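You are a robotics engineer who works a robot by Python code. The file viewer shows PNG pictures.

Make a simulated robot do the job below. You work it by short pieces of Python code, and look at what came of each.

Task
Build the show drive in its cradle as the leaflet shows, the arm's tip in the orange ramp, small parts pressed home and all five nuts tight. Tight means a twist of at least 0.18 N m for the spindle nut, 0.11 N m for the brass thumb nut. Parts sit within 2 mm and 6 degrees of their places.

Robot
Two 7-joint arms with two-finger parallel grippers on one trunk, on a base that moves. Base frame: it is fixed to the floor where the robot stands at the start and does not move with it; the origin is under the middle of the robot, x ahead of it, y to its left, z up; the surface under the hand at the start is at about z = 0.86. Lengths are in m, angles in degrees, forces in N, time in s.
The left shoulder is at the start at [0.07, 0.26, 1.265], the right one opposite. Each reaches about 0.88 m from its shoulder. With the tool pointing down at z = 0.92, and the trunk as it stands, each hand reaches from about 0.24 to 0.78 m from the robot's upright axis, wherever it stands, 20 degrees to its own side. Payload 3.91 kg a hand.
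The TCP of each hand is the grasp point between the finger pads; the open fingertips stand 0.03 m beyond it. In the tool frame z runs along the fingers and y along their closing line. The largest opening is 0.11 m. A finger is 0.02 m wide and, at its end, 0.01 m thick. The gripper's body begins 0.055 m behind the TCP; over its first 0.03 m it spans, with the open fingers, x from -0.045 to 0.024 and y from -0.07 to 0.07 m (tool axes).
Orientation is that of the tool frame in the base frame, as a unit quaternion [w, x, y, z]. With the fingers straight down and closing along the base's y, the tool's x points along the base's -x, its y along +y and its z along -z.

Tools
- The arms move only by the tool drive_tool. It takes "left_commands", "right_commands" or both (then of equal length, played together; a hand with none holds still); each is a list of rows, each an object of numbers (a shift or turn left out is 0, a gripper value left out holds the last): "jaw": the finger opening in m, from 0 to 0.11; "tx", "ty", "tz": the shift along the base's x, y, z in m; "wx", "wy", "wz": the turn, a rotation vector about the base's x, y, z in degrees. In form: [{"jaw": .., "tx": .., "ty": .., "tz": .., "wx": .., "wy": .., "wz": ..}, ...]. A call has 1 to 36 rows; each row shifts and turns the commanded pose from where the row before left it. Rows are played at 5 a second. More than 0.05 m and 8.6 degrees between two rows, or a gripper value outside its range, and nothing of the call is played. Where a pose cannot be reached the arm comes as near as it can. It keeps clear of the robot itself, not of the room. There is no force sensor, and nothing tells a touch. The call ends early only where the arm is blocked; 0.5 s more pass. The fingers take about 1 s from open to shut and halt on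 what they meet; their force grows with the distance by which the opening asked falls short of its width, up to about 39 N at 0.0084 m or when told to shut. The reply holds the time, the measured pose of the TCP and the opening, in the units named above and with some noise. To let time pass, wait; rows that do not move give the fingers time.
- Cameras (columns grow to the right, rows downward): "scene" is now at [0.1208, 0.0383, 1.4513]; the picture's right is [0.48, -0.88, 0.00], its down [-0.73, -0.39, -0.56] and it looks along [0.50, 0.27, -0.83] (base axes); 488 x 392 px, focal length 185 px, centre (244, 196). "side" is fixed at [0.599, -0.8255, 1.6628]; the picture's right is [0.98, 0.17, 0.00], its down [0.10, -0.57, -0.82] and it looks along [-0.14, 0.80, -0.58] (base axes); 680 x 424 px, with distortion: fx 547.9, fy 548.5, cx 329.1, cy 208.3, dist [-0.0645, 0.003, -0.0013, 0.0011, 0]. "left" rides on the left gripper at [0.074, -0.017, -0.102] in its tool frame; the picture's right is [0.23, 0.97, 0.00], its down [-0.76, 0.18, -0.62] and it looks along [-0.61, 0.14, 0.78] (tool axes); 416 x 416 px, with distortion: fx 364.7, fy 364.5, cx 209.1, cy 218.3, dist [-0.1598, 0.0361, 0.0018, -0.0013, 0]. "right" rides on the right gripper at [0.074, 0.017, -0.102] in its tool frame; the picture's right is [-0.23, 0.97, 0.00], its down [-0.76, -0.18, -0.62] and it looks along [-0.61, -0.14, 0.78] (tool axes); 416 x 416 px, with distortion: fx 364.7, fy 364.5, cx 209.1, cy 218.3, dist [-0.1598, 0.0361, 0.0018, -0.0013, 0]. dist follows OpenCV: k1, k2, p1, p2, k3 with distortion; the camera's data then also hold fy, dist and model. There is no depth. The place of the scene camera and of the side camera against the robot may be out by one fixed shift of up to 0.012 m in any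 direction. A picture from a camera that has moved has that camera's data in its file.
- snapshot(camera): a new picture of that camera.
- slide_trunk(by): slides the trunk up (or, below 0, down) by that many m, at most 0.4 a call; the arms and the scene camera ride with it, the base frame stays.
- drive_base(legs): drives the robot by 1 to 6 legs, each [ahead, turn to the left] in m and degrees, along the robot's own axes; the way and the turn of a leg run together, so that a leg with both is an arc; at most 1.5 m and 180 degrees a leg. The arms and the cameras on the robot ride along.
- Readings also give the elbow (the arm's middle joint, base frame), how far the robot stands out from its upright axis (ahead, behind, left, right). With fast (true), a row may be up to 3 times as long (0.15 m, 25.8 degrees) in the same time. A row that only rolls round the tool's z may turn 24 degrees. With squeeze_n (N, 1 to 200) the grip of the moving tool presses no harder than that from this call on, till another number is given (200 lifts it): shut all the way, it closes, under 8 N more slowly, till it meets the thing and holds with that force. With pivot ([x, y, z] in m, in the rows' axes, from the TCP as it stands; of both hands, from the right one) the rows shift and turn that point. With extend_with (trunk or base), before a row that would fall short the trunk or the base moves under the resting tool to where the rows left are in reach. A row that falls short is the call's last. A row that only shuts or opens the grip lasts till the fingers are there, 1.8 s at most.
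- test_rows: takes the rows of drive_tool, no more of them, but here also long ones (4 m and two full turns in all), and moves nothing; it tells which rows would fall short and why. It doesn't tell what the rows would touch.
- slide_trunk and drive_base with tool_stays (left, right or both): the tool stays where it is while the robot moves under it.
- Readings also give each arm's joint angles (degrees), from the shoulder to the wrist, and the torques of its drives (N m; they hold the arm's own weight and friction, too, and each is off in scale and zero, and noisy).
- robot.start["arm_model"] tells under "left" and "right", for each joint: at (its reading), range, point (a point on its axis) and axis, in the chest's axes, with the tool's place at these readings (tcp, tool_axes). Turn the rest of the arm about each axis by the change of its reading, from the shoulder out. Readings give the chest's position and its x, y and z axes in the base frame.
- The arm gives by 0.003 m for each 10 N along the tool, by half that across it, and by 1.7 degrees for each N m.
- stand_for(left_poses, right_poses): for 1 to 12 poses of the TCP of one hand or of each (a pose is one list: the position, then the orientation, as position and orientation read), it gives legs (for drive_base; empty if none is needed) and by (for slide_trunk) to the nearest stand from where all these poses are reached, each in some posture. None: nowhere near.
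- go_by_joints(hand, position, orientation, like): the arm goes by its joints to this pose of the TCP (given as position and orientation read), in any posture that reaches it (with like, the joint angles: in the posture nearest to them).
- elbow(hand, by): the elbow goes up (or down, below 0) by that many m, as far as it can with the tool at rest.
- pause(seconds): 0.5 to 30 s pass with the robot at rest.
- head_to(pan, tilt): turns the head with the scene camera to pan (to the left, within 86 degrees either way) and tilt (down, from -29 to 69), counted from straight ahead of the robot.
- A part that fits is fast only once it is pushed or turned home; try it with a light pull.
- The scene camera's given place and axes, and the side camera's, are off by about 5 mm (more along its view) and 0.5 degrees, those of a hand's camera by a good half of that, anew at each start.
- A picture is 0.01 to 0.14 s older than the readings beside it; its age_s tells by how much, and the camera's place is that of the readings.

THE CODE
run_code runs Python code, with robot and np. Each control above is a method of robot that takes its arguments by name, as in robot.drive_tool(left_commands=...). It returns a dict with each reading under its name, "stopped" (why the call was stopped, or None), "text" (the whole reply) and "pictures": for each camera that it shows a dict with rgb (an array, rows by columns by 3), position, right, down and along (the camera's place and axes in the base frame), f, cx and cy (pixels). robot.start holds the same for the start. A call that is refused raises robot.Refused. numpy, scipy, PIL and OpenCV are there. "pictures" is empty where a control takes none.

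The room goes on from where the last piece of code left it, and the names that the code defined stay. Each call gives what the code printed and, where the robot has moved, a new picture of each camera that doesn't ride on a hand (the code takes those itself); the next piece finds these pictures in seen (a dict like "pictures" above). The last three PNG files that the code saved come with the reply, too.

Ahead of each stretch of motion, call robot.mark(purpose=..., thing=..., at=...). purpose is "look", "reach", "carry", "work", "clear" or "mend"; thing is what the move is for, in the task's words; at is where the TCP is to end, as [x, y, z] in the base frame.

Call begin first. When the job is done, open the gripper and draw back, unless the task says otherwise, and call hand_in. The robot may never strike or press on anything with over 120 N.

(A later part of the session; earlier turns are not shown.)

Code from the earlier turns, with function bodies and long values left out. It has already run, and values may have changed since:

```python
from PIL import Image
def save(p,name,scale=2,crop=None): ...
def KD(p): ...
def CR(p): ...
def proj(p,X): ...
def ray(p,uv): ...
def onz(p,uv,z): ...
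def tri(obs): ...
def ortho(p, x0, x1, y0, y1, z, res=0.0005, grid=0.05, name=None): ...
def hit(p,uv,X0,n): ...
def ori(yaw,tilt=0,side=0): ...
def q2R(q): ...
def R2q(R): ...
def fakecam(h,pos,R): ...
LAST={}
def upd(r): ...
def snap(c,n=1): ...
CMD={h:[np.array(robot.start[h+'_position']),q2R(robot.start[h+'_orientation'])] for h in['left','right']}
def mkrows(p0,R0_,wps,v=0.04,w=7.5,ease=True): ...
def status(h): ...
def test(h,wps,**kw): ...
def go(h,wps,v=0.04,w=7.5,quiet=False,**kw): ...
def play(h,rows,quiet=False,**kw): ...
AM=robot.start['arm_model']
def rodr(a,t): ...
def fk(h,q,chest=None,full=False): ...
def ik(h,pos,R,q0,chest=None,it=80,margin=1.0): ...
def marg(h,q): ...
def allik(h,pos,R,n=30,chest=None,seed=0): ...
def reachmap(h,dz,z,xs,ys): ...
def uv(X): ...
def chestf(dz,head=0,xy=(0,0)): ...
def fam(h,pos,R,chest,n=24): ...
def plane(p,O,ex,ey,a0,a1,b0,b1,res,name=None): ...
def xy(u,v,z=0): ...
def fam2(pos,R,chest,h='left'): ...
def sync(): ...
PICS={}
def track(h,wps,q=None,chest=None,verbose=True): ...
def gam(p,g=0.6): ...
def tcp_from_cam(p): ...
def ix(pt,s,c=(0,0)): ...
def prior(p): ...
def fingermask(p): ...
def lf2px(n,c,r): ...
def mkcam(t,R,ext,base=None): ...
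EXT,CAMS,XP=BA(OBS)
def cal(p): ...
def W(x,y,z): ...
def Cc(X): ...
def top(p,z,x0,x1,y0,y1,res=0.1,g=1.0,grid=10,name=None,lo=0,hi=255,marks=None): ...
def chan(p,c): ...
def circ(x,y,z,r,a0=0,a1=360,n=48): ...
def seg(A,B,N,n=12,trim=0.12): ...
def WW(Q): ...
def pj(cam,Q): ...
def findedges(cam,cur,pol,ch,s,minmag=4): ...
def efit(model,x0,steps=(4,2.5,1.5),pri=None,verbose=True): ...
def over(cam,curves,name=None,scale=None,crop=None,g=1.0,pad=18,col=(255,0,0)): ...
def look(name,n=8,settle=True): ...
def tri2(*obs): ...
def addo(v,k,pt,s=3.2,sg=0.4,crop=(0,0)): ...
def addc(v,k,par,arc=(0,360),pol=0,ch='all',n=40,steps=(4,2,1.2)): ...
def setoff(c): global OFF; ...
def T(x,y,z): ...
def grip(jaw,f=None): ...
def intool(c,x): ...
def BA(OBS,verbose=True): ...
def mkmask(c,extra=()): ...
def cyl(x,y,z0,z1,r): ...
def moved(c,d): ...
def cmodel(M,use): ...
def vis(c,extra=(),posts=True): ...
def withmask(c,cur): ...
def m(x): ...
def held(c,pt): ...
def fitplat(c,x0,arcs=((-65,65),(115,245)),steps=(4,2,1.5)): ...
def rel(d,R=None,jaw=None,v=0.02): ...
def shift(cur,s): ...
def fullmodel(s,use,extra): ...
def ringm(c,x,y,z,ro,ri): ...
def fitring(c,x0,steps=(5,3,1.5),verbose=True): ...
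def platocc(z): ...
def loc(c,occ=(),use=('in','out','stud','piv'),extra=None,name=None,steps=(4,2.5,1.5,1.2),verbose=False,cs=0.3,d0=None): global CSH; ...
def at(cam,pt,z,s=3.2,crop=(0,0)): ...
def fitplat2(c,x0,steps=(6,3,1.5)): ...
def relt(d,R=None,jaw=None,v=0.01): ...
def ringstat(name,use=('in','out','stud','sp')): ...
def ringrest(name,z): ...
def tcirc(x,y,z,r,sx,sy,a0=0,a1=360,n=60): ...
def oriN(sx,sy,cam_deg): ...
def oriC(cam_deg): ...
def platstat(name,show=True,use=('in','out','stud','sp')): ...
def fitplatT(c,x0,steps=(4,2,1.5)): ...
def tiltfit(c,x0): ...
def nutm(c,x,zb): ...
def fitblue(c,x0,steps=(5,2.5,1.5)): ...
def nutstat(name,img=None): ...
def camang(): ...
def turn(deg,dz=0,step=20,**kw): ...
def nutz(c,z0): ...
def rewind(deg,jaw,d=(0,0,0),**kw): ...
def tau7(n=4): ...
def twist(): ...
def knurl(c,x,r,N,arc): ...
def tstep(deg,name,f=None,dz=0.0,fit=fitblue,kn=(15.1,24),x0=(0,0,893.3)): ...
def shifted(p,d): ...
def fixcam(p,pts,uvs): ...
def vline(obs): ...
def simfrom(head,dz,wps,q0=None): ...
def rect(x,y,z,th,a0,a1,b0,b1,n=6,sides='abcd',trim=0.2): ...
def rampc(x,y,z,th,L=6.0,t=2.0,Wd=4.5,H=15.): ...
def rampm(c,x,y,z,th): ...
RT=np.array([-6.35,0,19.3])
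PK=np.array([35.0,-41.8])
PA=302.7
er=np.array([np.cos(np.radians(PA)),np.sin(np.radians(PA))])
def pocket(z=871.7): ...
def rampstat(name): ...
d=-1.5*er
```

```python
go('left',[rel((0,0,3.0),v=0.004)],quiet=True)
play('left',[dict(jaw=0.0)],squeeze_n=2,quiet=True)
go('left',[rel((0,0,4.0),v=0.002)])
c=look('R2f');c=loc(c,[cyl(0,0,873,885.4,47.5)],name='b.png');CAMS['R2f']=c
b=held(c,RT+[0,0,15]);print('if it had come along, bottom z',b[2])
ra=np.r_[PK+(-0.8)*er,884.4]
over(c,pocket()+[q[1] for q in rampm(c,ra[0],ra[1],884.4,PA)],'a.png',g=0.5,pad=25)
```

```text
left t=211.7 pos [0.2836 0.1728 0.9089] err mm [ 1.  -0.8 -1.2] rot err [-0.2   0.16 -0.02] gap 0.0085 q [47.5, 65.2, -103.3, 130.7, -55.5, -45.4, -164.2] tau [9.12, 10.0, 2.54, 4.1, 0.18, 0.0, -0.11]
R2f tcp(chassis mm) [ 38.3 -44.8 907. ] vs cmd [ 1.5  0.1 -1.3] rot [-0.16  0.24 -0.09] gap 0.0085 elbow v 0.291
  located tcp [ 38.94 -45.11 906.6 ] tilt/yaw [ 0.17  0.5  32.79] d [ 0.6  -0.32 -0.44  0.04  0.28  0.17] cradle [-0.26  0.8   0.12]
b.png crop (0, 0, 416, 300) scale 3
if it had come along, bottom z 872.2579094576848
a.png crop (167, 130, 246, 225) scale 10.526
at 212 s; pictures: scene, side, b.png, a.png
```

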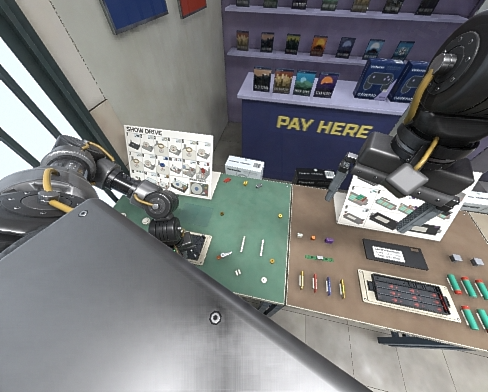

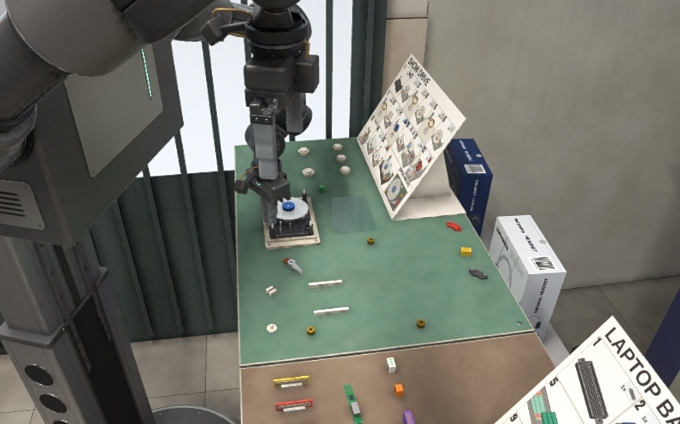

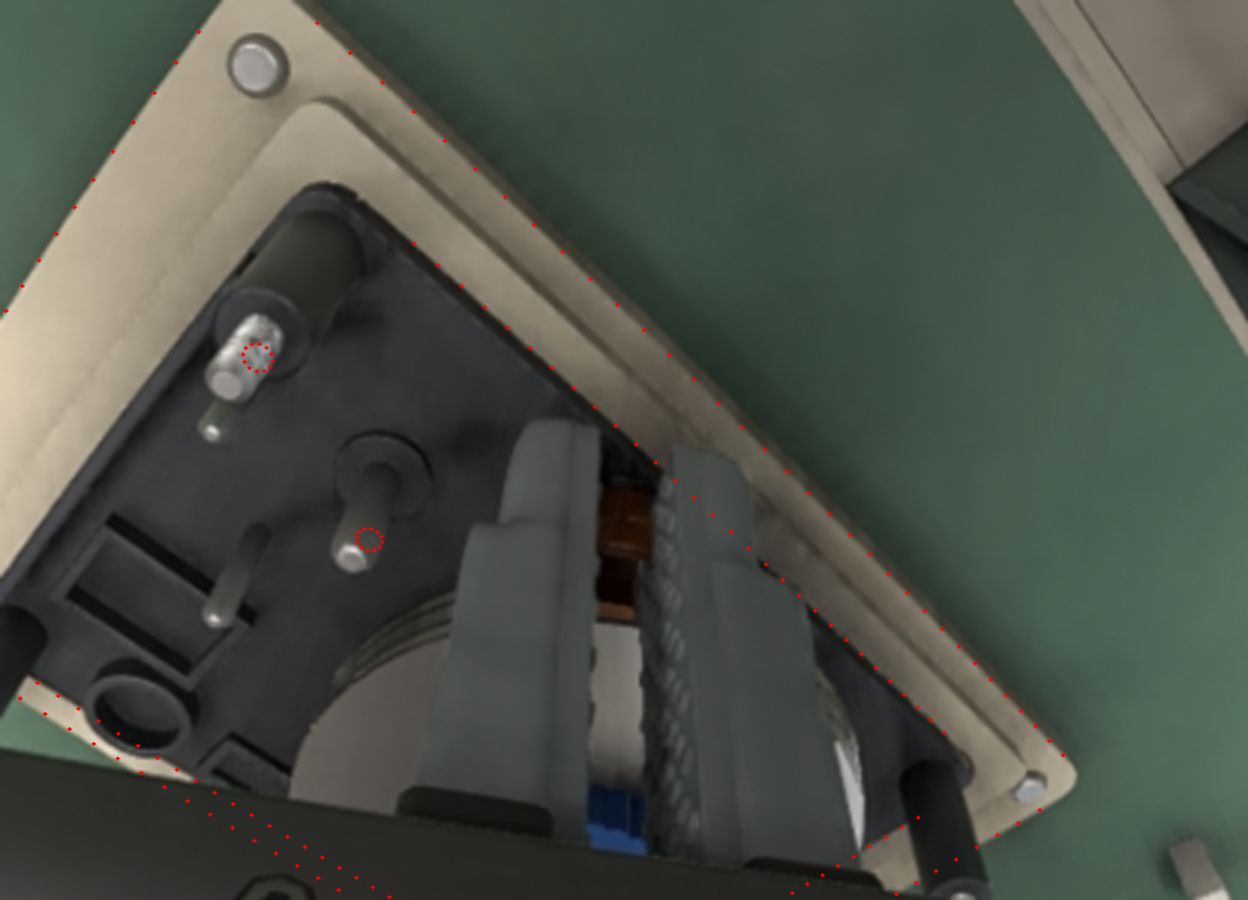

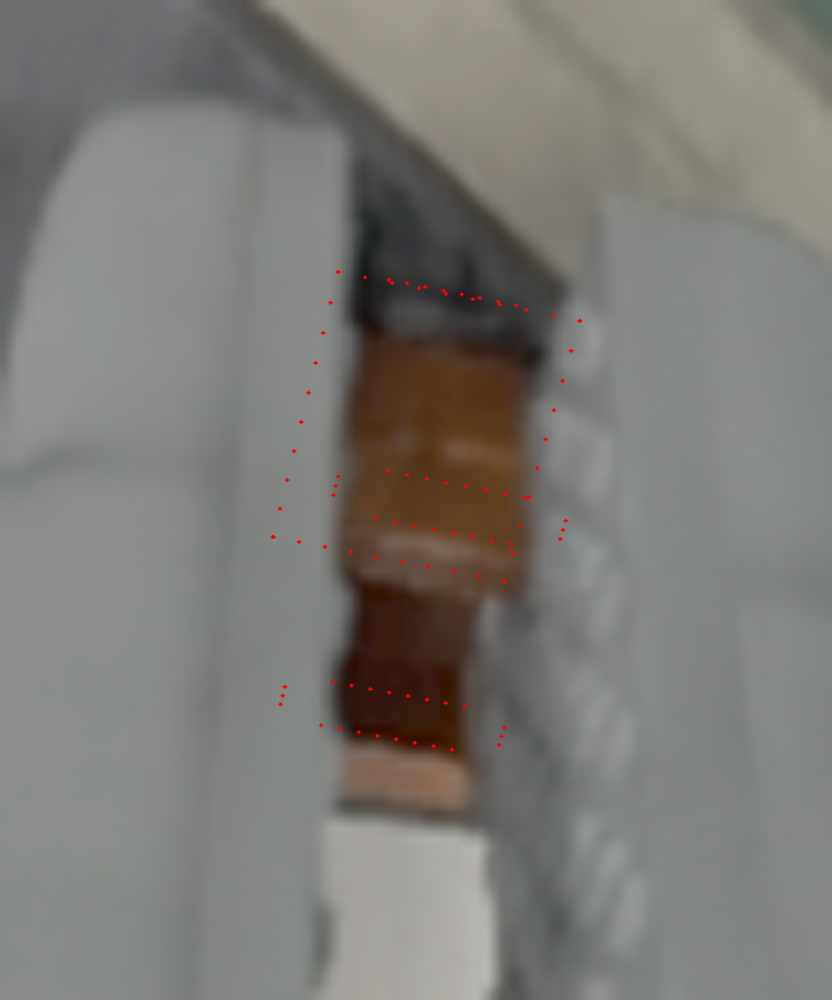

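```python
go('left',[rel((0,0,-4.0),v=0.002)])
c=look('R2g');c=loc(c,[cyl(0,0,873,885.4,47.5)],name='b.png');CAMS['R2g']=c
S=seen['side'];print(S.keys())
for k in ['L0','L1','LA','LB','V1','V2','H1','H2','V2b','T1']:
    try: print(k,pj(CAMS[k],np.array([[270,385,860.],[96,392,860],[197,385,865]])).round(0).tolist())
    except Exception as e: print(k,e)
print([k for k in PICS.keys()])
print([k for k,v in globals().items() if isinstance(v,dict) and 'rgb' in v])
```

```text
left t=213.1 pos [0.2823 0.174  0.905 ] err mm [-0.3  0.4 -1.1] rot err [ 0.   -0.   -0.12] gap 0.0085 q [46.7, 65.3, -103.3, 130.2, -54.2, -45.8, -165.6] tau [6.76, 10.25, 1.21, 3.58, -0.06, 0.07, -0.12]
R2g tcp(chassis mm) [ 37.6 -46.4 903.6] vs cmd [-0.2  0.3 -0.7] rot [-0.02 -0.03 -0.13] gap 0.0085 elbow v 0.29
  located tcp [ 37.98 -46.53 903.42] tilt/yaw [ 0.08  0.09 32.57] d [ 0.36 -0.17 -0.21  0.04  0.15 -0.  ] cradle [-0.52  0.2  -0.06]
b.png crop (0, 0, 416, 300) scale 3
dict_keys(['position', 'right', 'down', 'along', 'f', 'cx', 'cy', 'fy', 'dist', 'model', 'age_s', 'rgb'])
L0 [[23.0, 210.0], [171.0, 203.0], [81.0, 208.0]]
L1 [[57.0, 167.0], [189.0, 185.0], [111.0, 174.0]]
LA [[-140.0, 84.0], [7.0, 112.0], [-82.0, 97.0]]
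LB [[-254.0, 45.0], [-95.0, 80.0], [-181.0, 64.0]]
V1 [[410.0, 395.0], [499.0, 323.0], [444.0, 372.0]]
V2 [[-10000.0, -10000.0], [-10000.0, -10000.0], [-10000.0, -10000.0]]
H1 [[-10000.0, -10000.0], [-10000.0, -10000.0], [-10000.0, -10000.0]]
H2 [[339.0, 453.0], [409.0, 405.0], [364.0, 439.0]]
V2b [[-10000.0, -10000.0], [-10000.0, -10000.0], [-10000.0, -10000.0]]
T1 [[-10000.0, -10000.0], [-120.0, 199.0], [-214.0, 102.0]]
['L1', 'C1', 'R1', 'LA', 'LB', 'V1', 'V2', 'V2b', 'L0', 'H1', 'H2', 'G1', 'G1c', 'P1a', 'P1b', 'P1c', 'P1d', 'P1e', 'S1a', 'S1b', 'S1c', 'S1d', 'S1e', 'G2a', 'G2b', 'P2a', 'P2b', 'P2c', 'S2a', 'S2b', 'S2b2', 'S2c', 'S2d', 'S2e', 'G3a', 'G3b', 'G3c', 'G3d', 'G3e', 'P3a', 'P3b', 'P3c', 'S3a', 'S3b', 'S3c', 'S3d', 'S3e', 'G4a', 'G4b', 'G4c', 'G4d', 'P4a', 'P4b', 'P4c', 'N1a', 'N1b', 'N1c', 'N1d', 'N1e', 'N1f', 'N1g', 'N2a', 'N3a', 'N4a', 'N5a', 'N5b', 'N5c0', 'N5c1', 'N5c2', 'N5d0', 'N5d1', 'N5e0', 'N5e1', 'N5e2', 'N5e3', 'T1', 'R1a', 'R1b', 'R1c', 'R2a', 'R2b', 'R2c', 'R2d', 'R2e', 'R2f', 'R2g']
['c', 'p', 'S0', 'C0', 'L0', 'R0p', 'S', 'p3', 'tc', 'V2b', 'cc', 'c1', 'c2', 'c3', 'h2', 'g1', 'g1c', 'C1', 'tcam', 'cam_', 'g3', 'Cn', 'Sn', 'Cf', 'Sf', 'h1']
at 214 s; pictures: scene, side, b.png
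```

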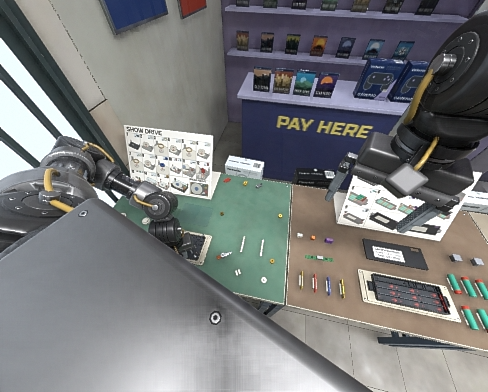

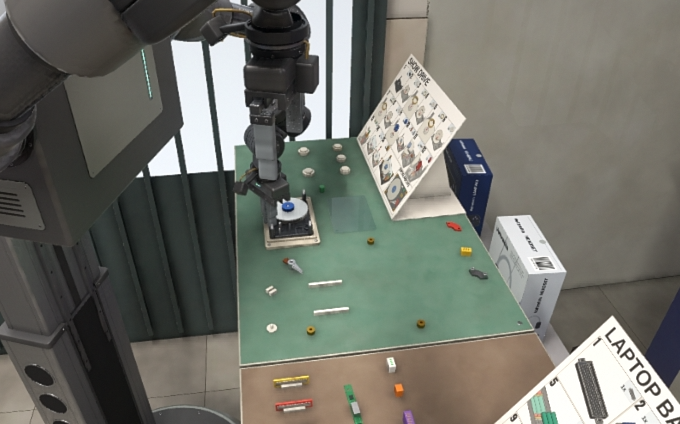

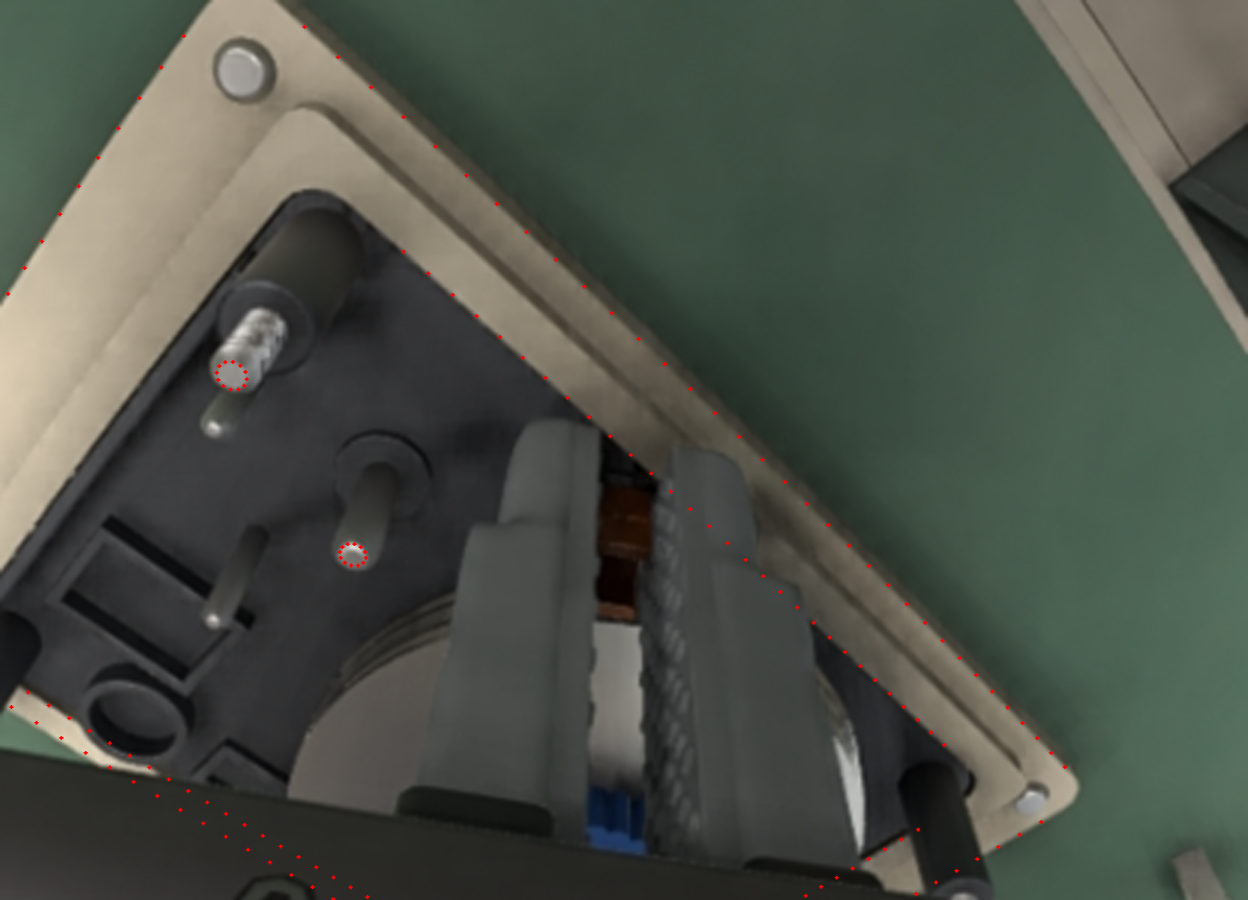

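```python
Sn=snap('side',12)
ims=[]
for cam in [CAMS['L0'],CAMS['L1'],Sn]:
    ims.append(top(cam,860,60,320,340,440,res=0.22,grid=20,g=0.8))
Image.fromarray(np.vstack(ims)).save('a.png')
save(CAMS['LA'],'b.png',3); save(CAMS['LB'],'c.png',3)
```

```text
at 214 s; pictures: a.png, b.png, c.png
```

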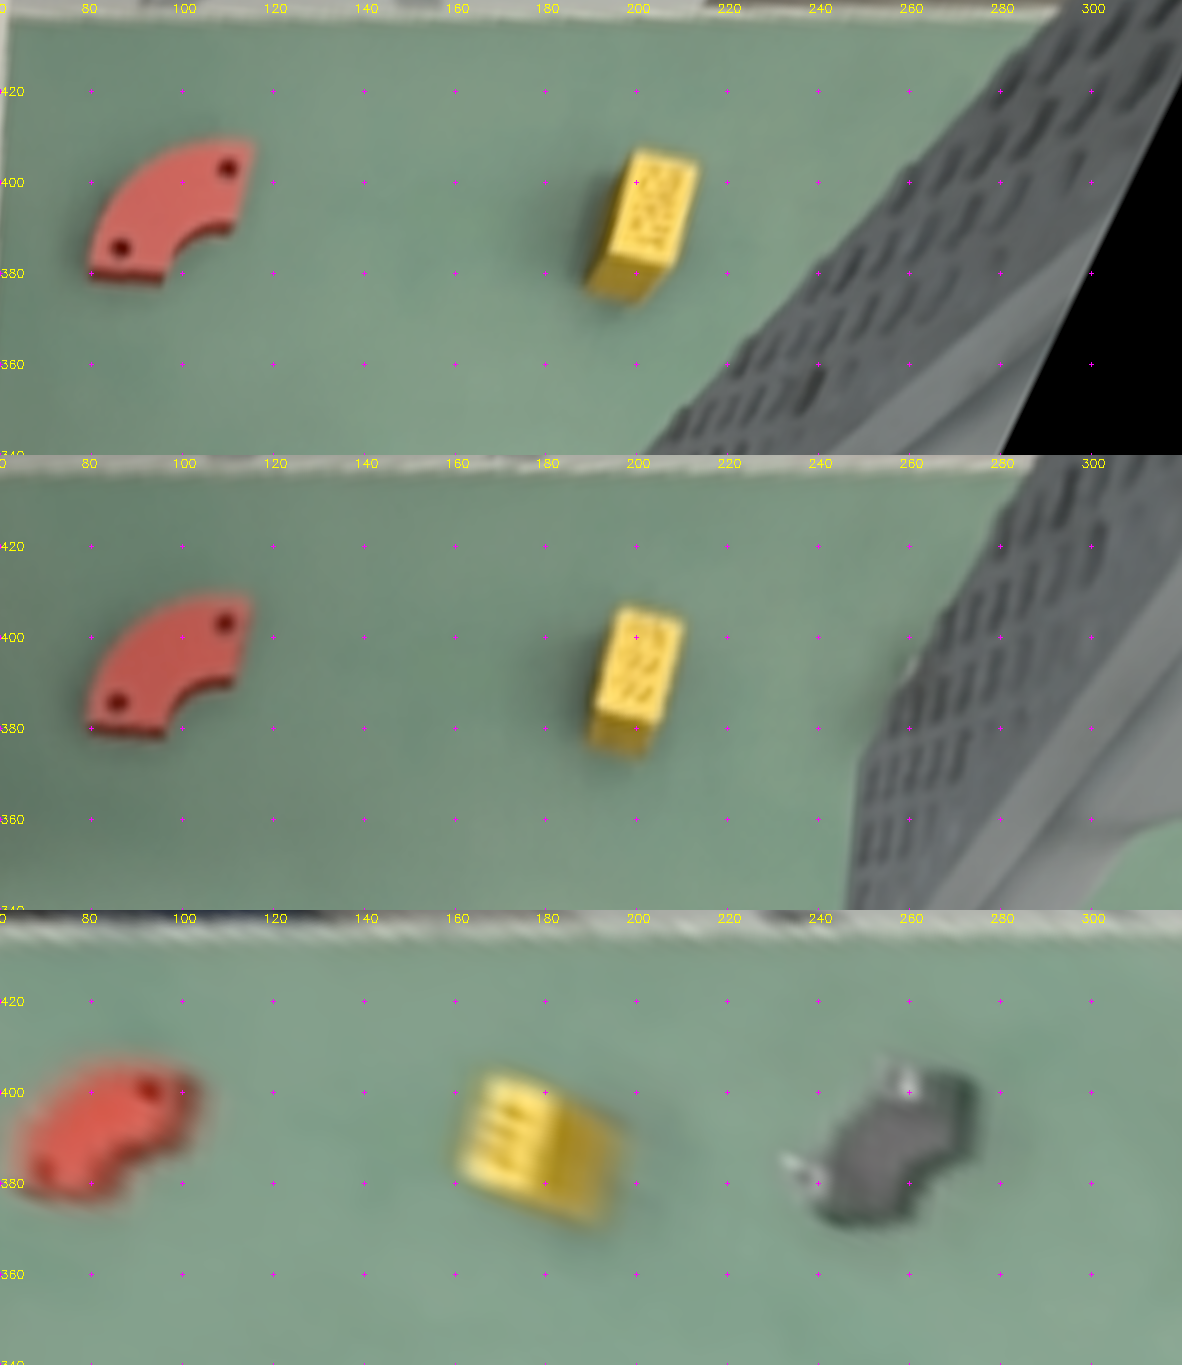

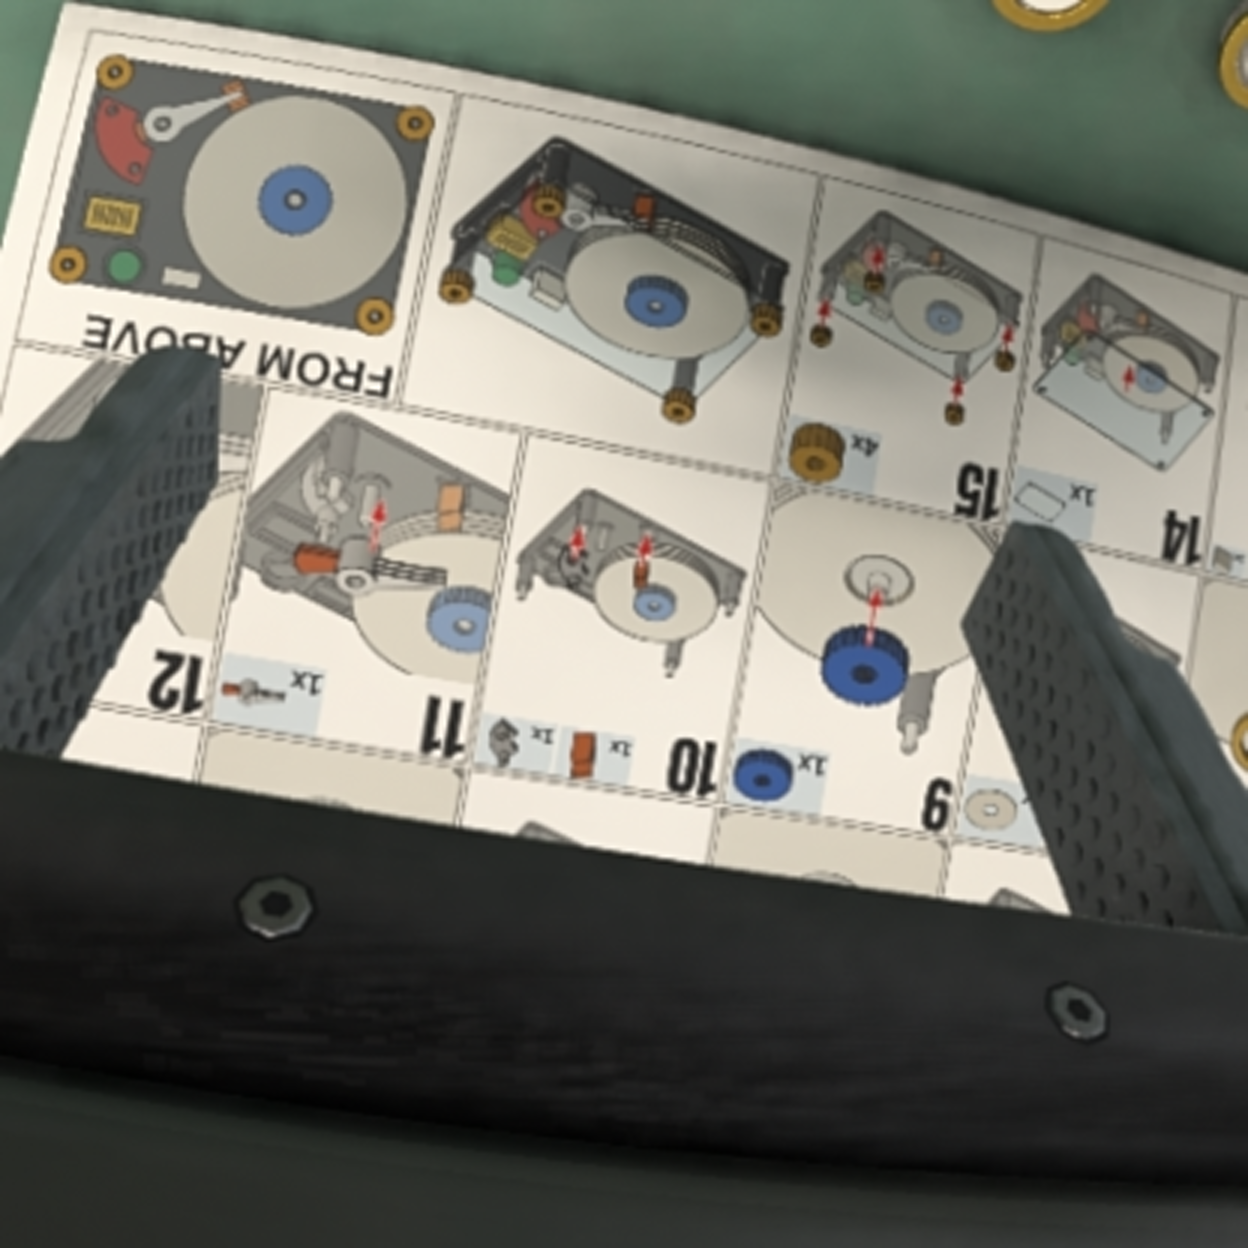

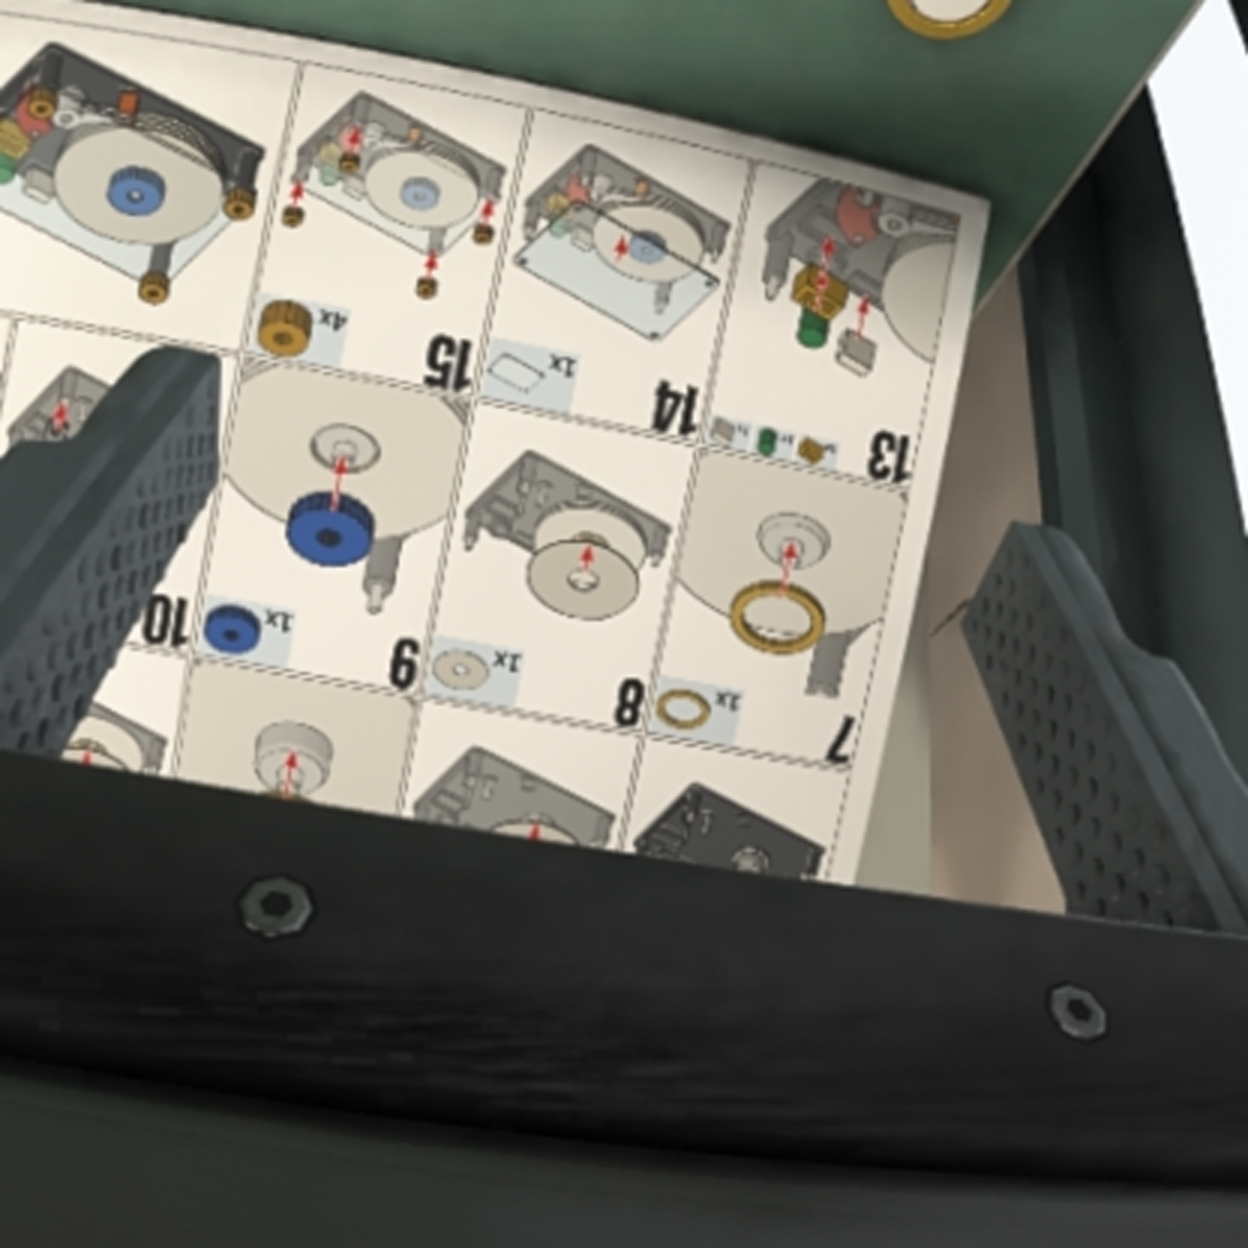

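```python
print({k:LAST[k] for k in LAST if 'chest' in k})
save(Sn,'a.png',12,crop=(440,215,500,290))
for ca in [315,270,225,180,135]:
    print('cam',ca)
    d=((ca-302.7))
    q=track('left',[(W(38,-46,950),oriC(302.7)),(W(120,120,1000),oriC(302.7+d/2)),(W(265,375,1060),oriC(ca)),(W(265,385,993),oriC(ca))])
```

```text
{'chest position': [0.0578, -0.1829, 1.3991], 'chest axes': [[0.9996, -0.0292, -0.0002], [0.0292, 0.9996, 0.0001], [0.0002, -0.0001, 1.0]]}
cam 315
[0.324 0.072 0.952] True [  54.   67. -103.  139.  -66.  -44. -153.] max elbow v 0.293
[ 0.489 -0.011  1.002] True [  73.   54.  -96.  118.  -77.  -18. -148.] max elbow v 0.283
[ 0.743 -0.159  1.062] True [  91.   11. -131.   36.  -64.   32. -172.] max elbow v 0.204
[ 0.753 -0.159  0.995] False [  81.    4. -147.   20.  -51.   47. -166.] max elbow v -0.075
cam 270
[0.324 0.072 0.952] True [  54.   67. -103.  139.  -66.  -44. -153.] max elbow v 0.293
[ 0.489 -0.011  1.002] True [  73.   54.  -96.  118.  -77.  -18. -171.] max elbow v 0.283
[ 0.743 -0.159  1.062] False [ 103.   15. -147.   70.  -38.   21. -172.] max elbow v 0.191
[ 0.753 -0.159  0.995] False [  95.   14. -147.   62.  -34.   19. -172.] max elbow v -0.03
cam 225
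[0.324 0.072 0.952] True [  54.   67. -103.  139.  -66.  -44. -153.] max elbow v 0.293
[ 0.489 -0.011  1.002] False [ 103.   34. -147.  124.  -48.  -18. -172.] max elbow v 0.283
[ 0.743 -0.159  1.062] False [ 111.   15. -147.  103.  -39.  -17. -172.] max elbow v 0.081
[ 0.753 -0.159  0.995] False [ 104.   14. -147.   97.  -38.  -17. -172.] max elbow v -0.029
cam 180
[0.324 0.072 0.952] True [  54.   67. -103.  139.  -66.  -44. -153.] max elbow v 0.293
[ 0.489 -0.011  1.002] False [  85.   38. -119.  133.  -84.  -32. -172.] max elbow v 0.284
[ 0.743 -0.159  1.062] False [  95.    8. -147.  122.  -84.  -67. -172.] max elbow v 0.017
[ 0.753 -0.159  0.995] False [  89.    8. -147.  116.  -84.  -69. -172.] max elbow v -0.073
cam 135
[0.324 0.072 0.952] True [  54.   67. -103.  139.  -66.  -44. -153.] max elbow v 0.293
[ 0.489 -0.011  1.002] False [  89.   25. -135.  139.  -84.  -44. -172.] max elbow v 0.286
[ 0.743 -0.159  1.062] False [ 108.  -11. -147.  138.  -84.  -54. -172.] max elbow v 0.007
[ 0.753 -0.159  0.995] False [  96.   -3. -147.  121.  -84.  -53. -172.] max elbow v -0.14
at 214 s; pictures: a.png
```

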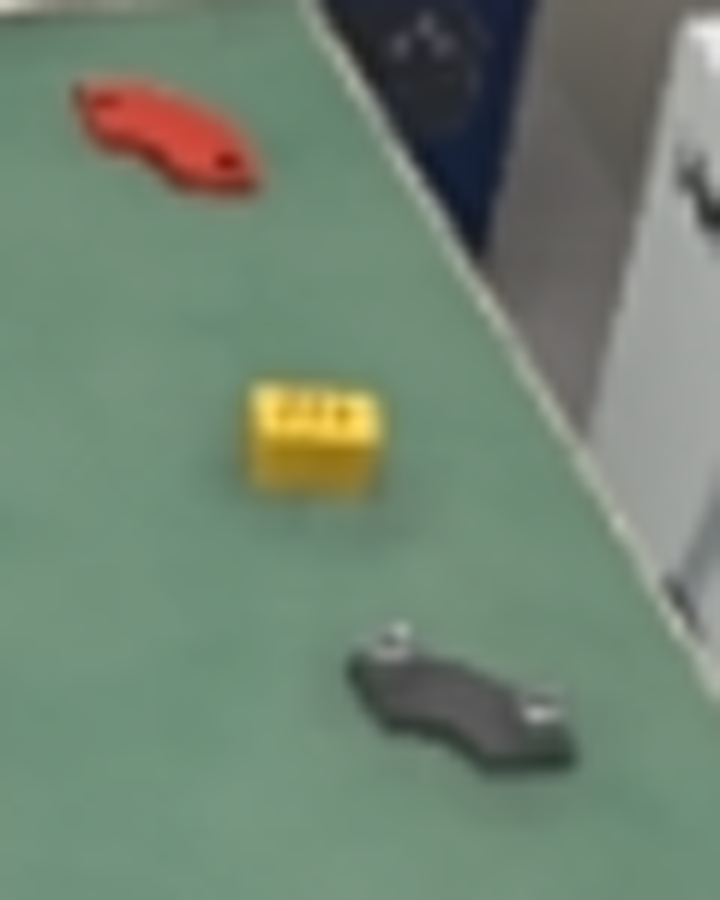

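```python
wps=[(W(38.3,-46.4,945),oriC(302.7),None,0.02),(W(70,20,985),oriC(325),0.04,0.04),(W(150,180,1035),oriC(5),None,0.045),(W(258,378,1072),oriC(60),None,0.045)]
q=track('left',wps)
r=test('left',wps)
ch=(np.array(LAST['chest position'])-[0,0,0.13],np.array(LAST['chest axes']).T)
for ca in (45,135):
    print(ik('left',W(262,385,889),oriC(ca),q+[0,0,0,0,0,0,ca-60],ch))
if 'every row' in r['text']:
    robot.mark(purpose="clear",thing="orange ramp",at=list(map(float,W(38.3,-46.4,945))))
    grip(0.016,200)
    go('left',wps[:1],quiet=True)
    robot.mark(purpose="reach",thing="lower magnet",at=list(map(float,W(262,385,889))))
    go('left',wps[1:],w=8.4)
    c=look('M1a',settle=False)
    upd(robot.slide_trunk(by=-0.13));CMD['left'][0]=CMD['left'][0]+[0,0,-0.13];CMD['right'][0]=CMD['right'][0]+[0,0,-0.13];status('left');print(LAST['chest position'])
    c=look('M1b');save(c,'a.png',3)
```

```text
[0.324 0.072 0.947] True [  53.   67. -103.  138.  -64.  -44. -155.] max elbow v 0.292
[0.39  0.04  0.987] True [  66.   62. -100.  136.  -75.  -30. -124.] max elbow v 0.284
[ 0.549 -0.042  1.037] True [ 79.  49. -93. 108. -81. -11. -97.] max elbow v 0.255
[ 0.746 -0.152  1.074] True [  87.    7. -119.   18.  -77.   27.  -85.] max elbow v 0.168
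every row is in reach
(array([  82.79388513,    3.71442372, -141.71500691,   18.00430175,  -59.2702446 ,   44.97963776,  -84.05803539]), True)
(array([  82.79345298,    3.71444734, -141.72991679,   18.00298583,  -59.2590055 ,   44.99228256,    5.95095712]), True)
left t=214.2 pos [0.283  0.1729 0.9052] err mm [ 0.4 -0.7 -0.9] rot err [ 0.   -0.   -0.12] gap 0.0155 q [46.7, 65.3, -103.3, 130.1, -54.2, -45.8, -165.6] tau [8.6, 9.33, 2.08, 3.45, 0.02, 0.08, -0.02]
STOPPED stopped in row 15 (left hand): the arm was blocked; the commanded pose is now the measured one time_s: 219.0
left_position: [0.735, 0.1022, 1.0691]
left_orientation: [0.004, 0.99, -0.138, -0.003]
left_finger_gap: 0.0396
left_joint angles: [90.6, 17.4, -114.3, 43.6, -73.4, 18.1, -75.5]
left_joint torques: [28.83, 1.37, 3.12, -2.68, 0.22, -0.03, -0.05]
left_elbow: [0.51, 0.1534, 1.3877]
right_position: [0.4371, -0.2463, 1.348]
right_orientation: [0.0, 0.016, 1.0, 0.0]
right_finger_gap: 0.1098
right_joint angles: [123.2, 10.5, -84.4, 117.2, -84.1, 34.1, -159.9]
right_joint torques: [16.99, 3.14, 5.56, -3.74, -0.05, -0.02, 0.06]
right_elbow: [0.4322, -0.4914, 1.6032]
left joints allow a turn about the tool's z of: [120.0, -260.0]
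trunk travel left (down, up): [-0.906, 0.034]
robot x, y, heading: [0.0562, -0.1818, -1.8]
stands out: [0.771, 0.284, 0.426, 0.364]
chest position: [0.0579, -0.1808, 1.396]
chest axes: [[0.9996, -0.0291, -0.0002], [0.0291, 0.9996, -0.0006], [0.0002, 0.0006, 1.0]]
head pan, tilt: [32.0, 52.0]
stopped in row 15 (left hand): the arm was blocked; the commanded pose is now the measured one
left t=219.0 pos [0.735  0.1022 1.0691] err mm [-19.7   2.7  -4.7] rot err [-0.42  0.39 -4.37] gap 0.0396 q [90.6, 17.4, -114.3, 43.6, -73.4, 18.1, -75.5] tau [28.83, 1.37, 3.12, -2.68, 0.22, -0.03, -0.05]
M1a tcp(chassis mm) [ 248.7  359.4 1067.2] vs cmd [-20.6   2.9  -4.8] rot [-0.42  0.33 -4.36] gap 0.0396 elbow v -0.021
left t=221.2 pos [0.7362 0.1026 0.9405] err mm [-18.5   3.1  -3.3] rot err [-0.42  0.39 -4.37] gap 0.0396 q [90.7, 17.4, -114.4, 43.3, -73.5, 18.3, -75.8] tau [27.79, 1.54, 3.16, -2.52, 0.28, -0.14, -0.07]
[0.0575, -0.1816, 1.2658]
M1b tcp(chassis mm) [249.  360.4 938.7] vs cmd [-19.5   2.9  -3.3] rot [-0.33  0.36 -4.43] gap 0.0396 elbow v -0.021
at 222 s; pictures: scene, side, a.png
```

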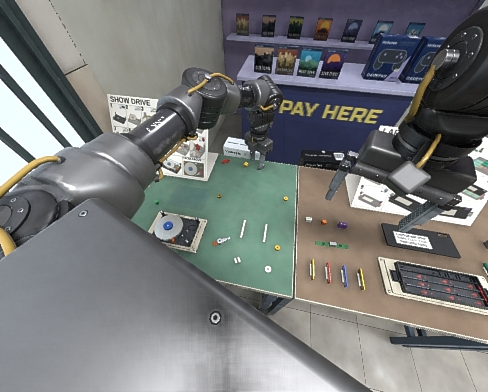

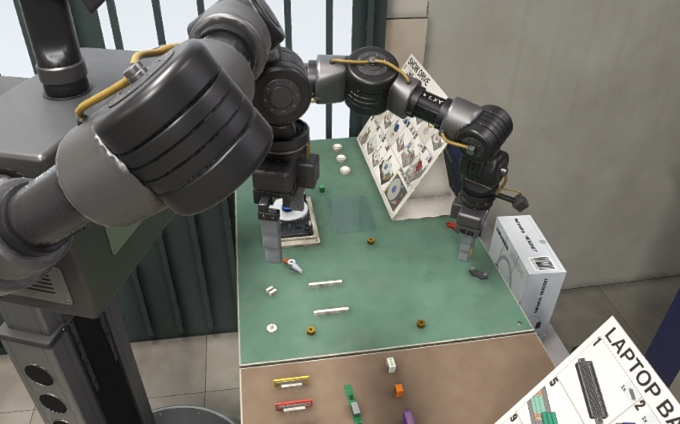

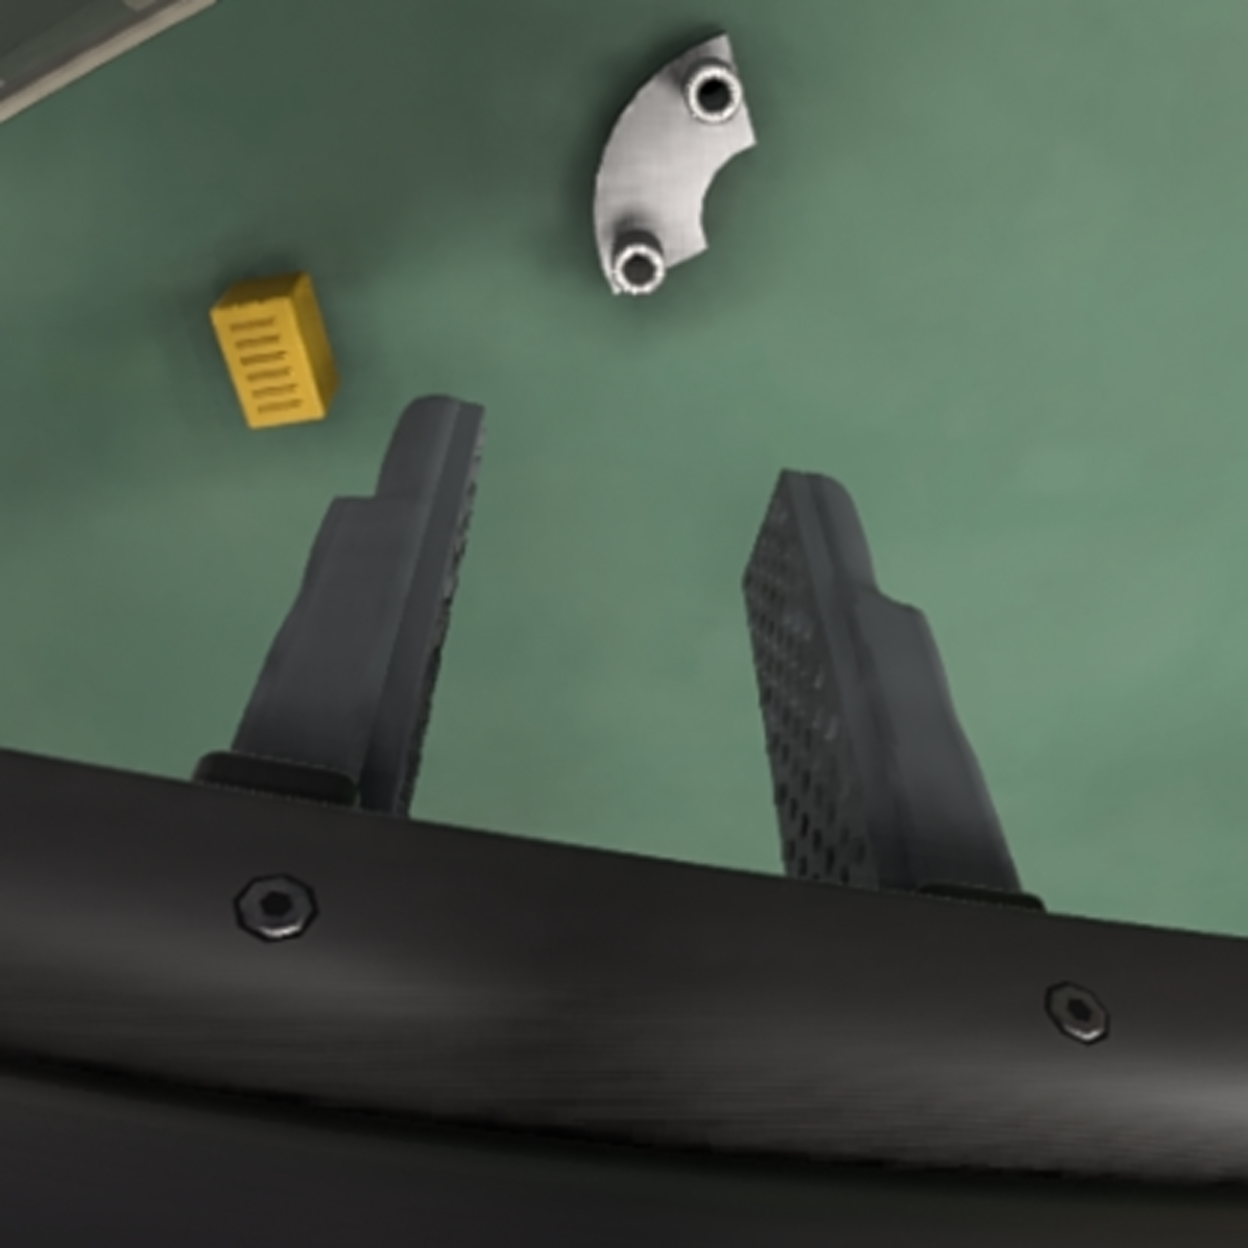

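```python
sync()
c1=CAMS['M1a'];c2=CAMS['M1b']
save(c1,'a.png',3)
save(c2,'b.png',9,crop=(180,0,270,110))
A=top(c1,861,235,305,355,425,res=0.1,grid=5);B=top(c2,861,235,305,355,425,res=0.1,grid=5)
Image.fromarray(np.hstack([A,B])).save('c.png')
print(AM['left']['range'])
```

```text
[[-66.0, 170.0], [-23.0, 147.0], [-147.0, 147.0], [2.0, 144.0], [-84.0, 84.0], [-115.0, 115.0], [-172.0, 172.0]]
at 222 s; pictures: a.png, b.png, c.png
```

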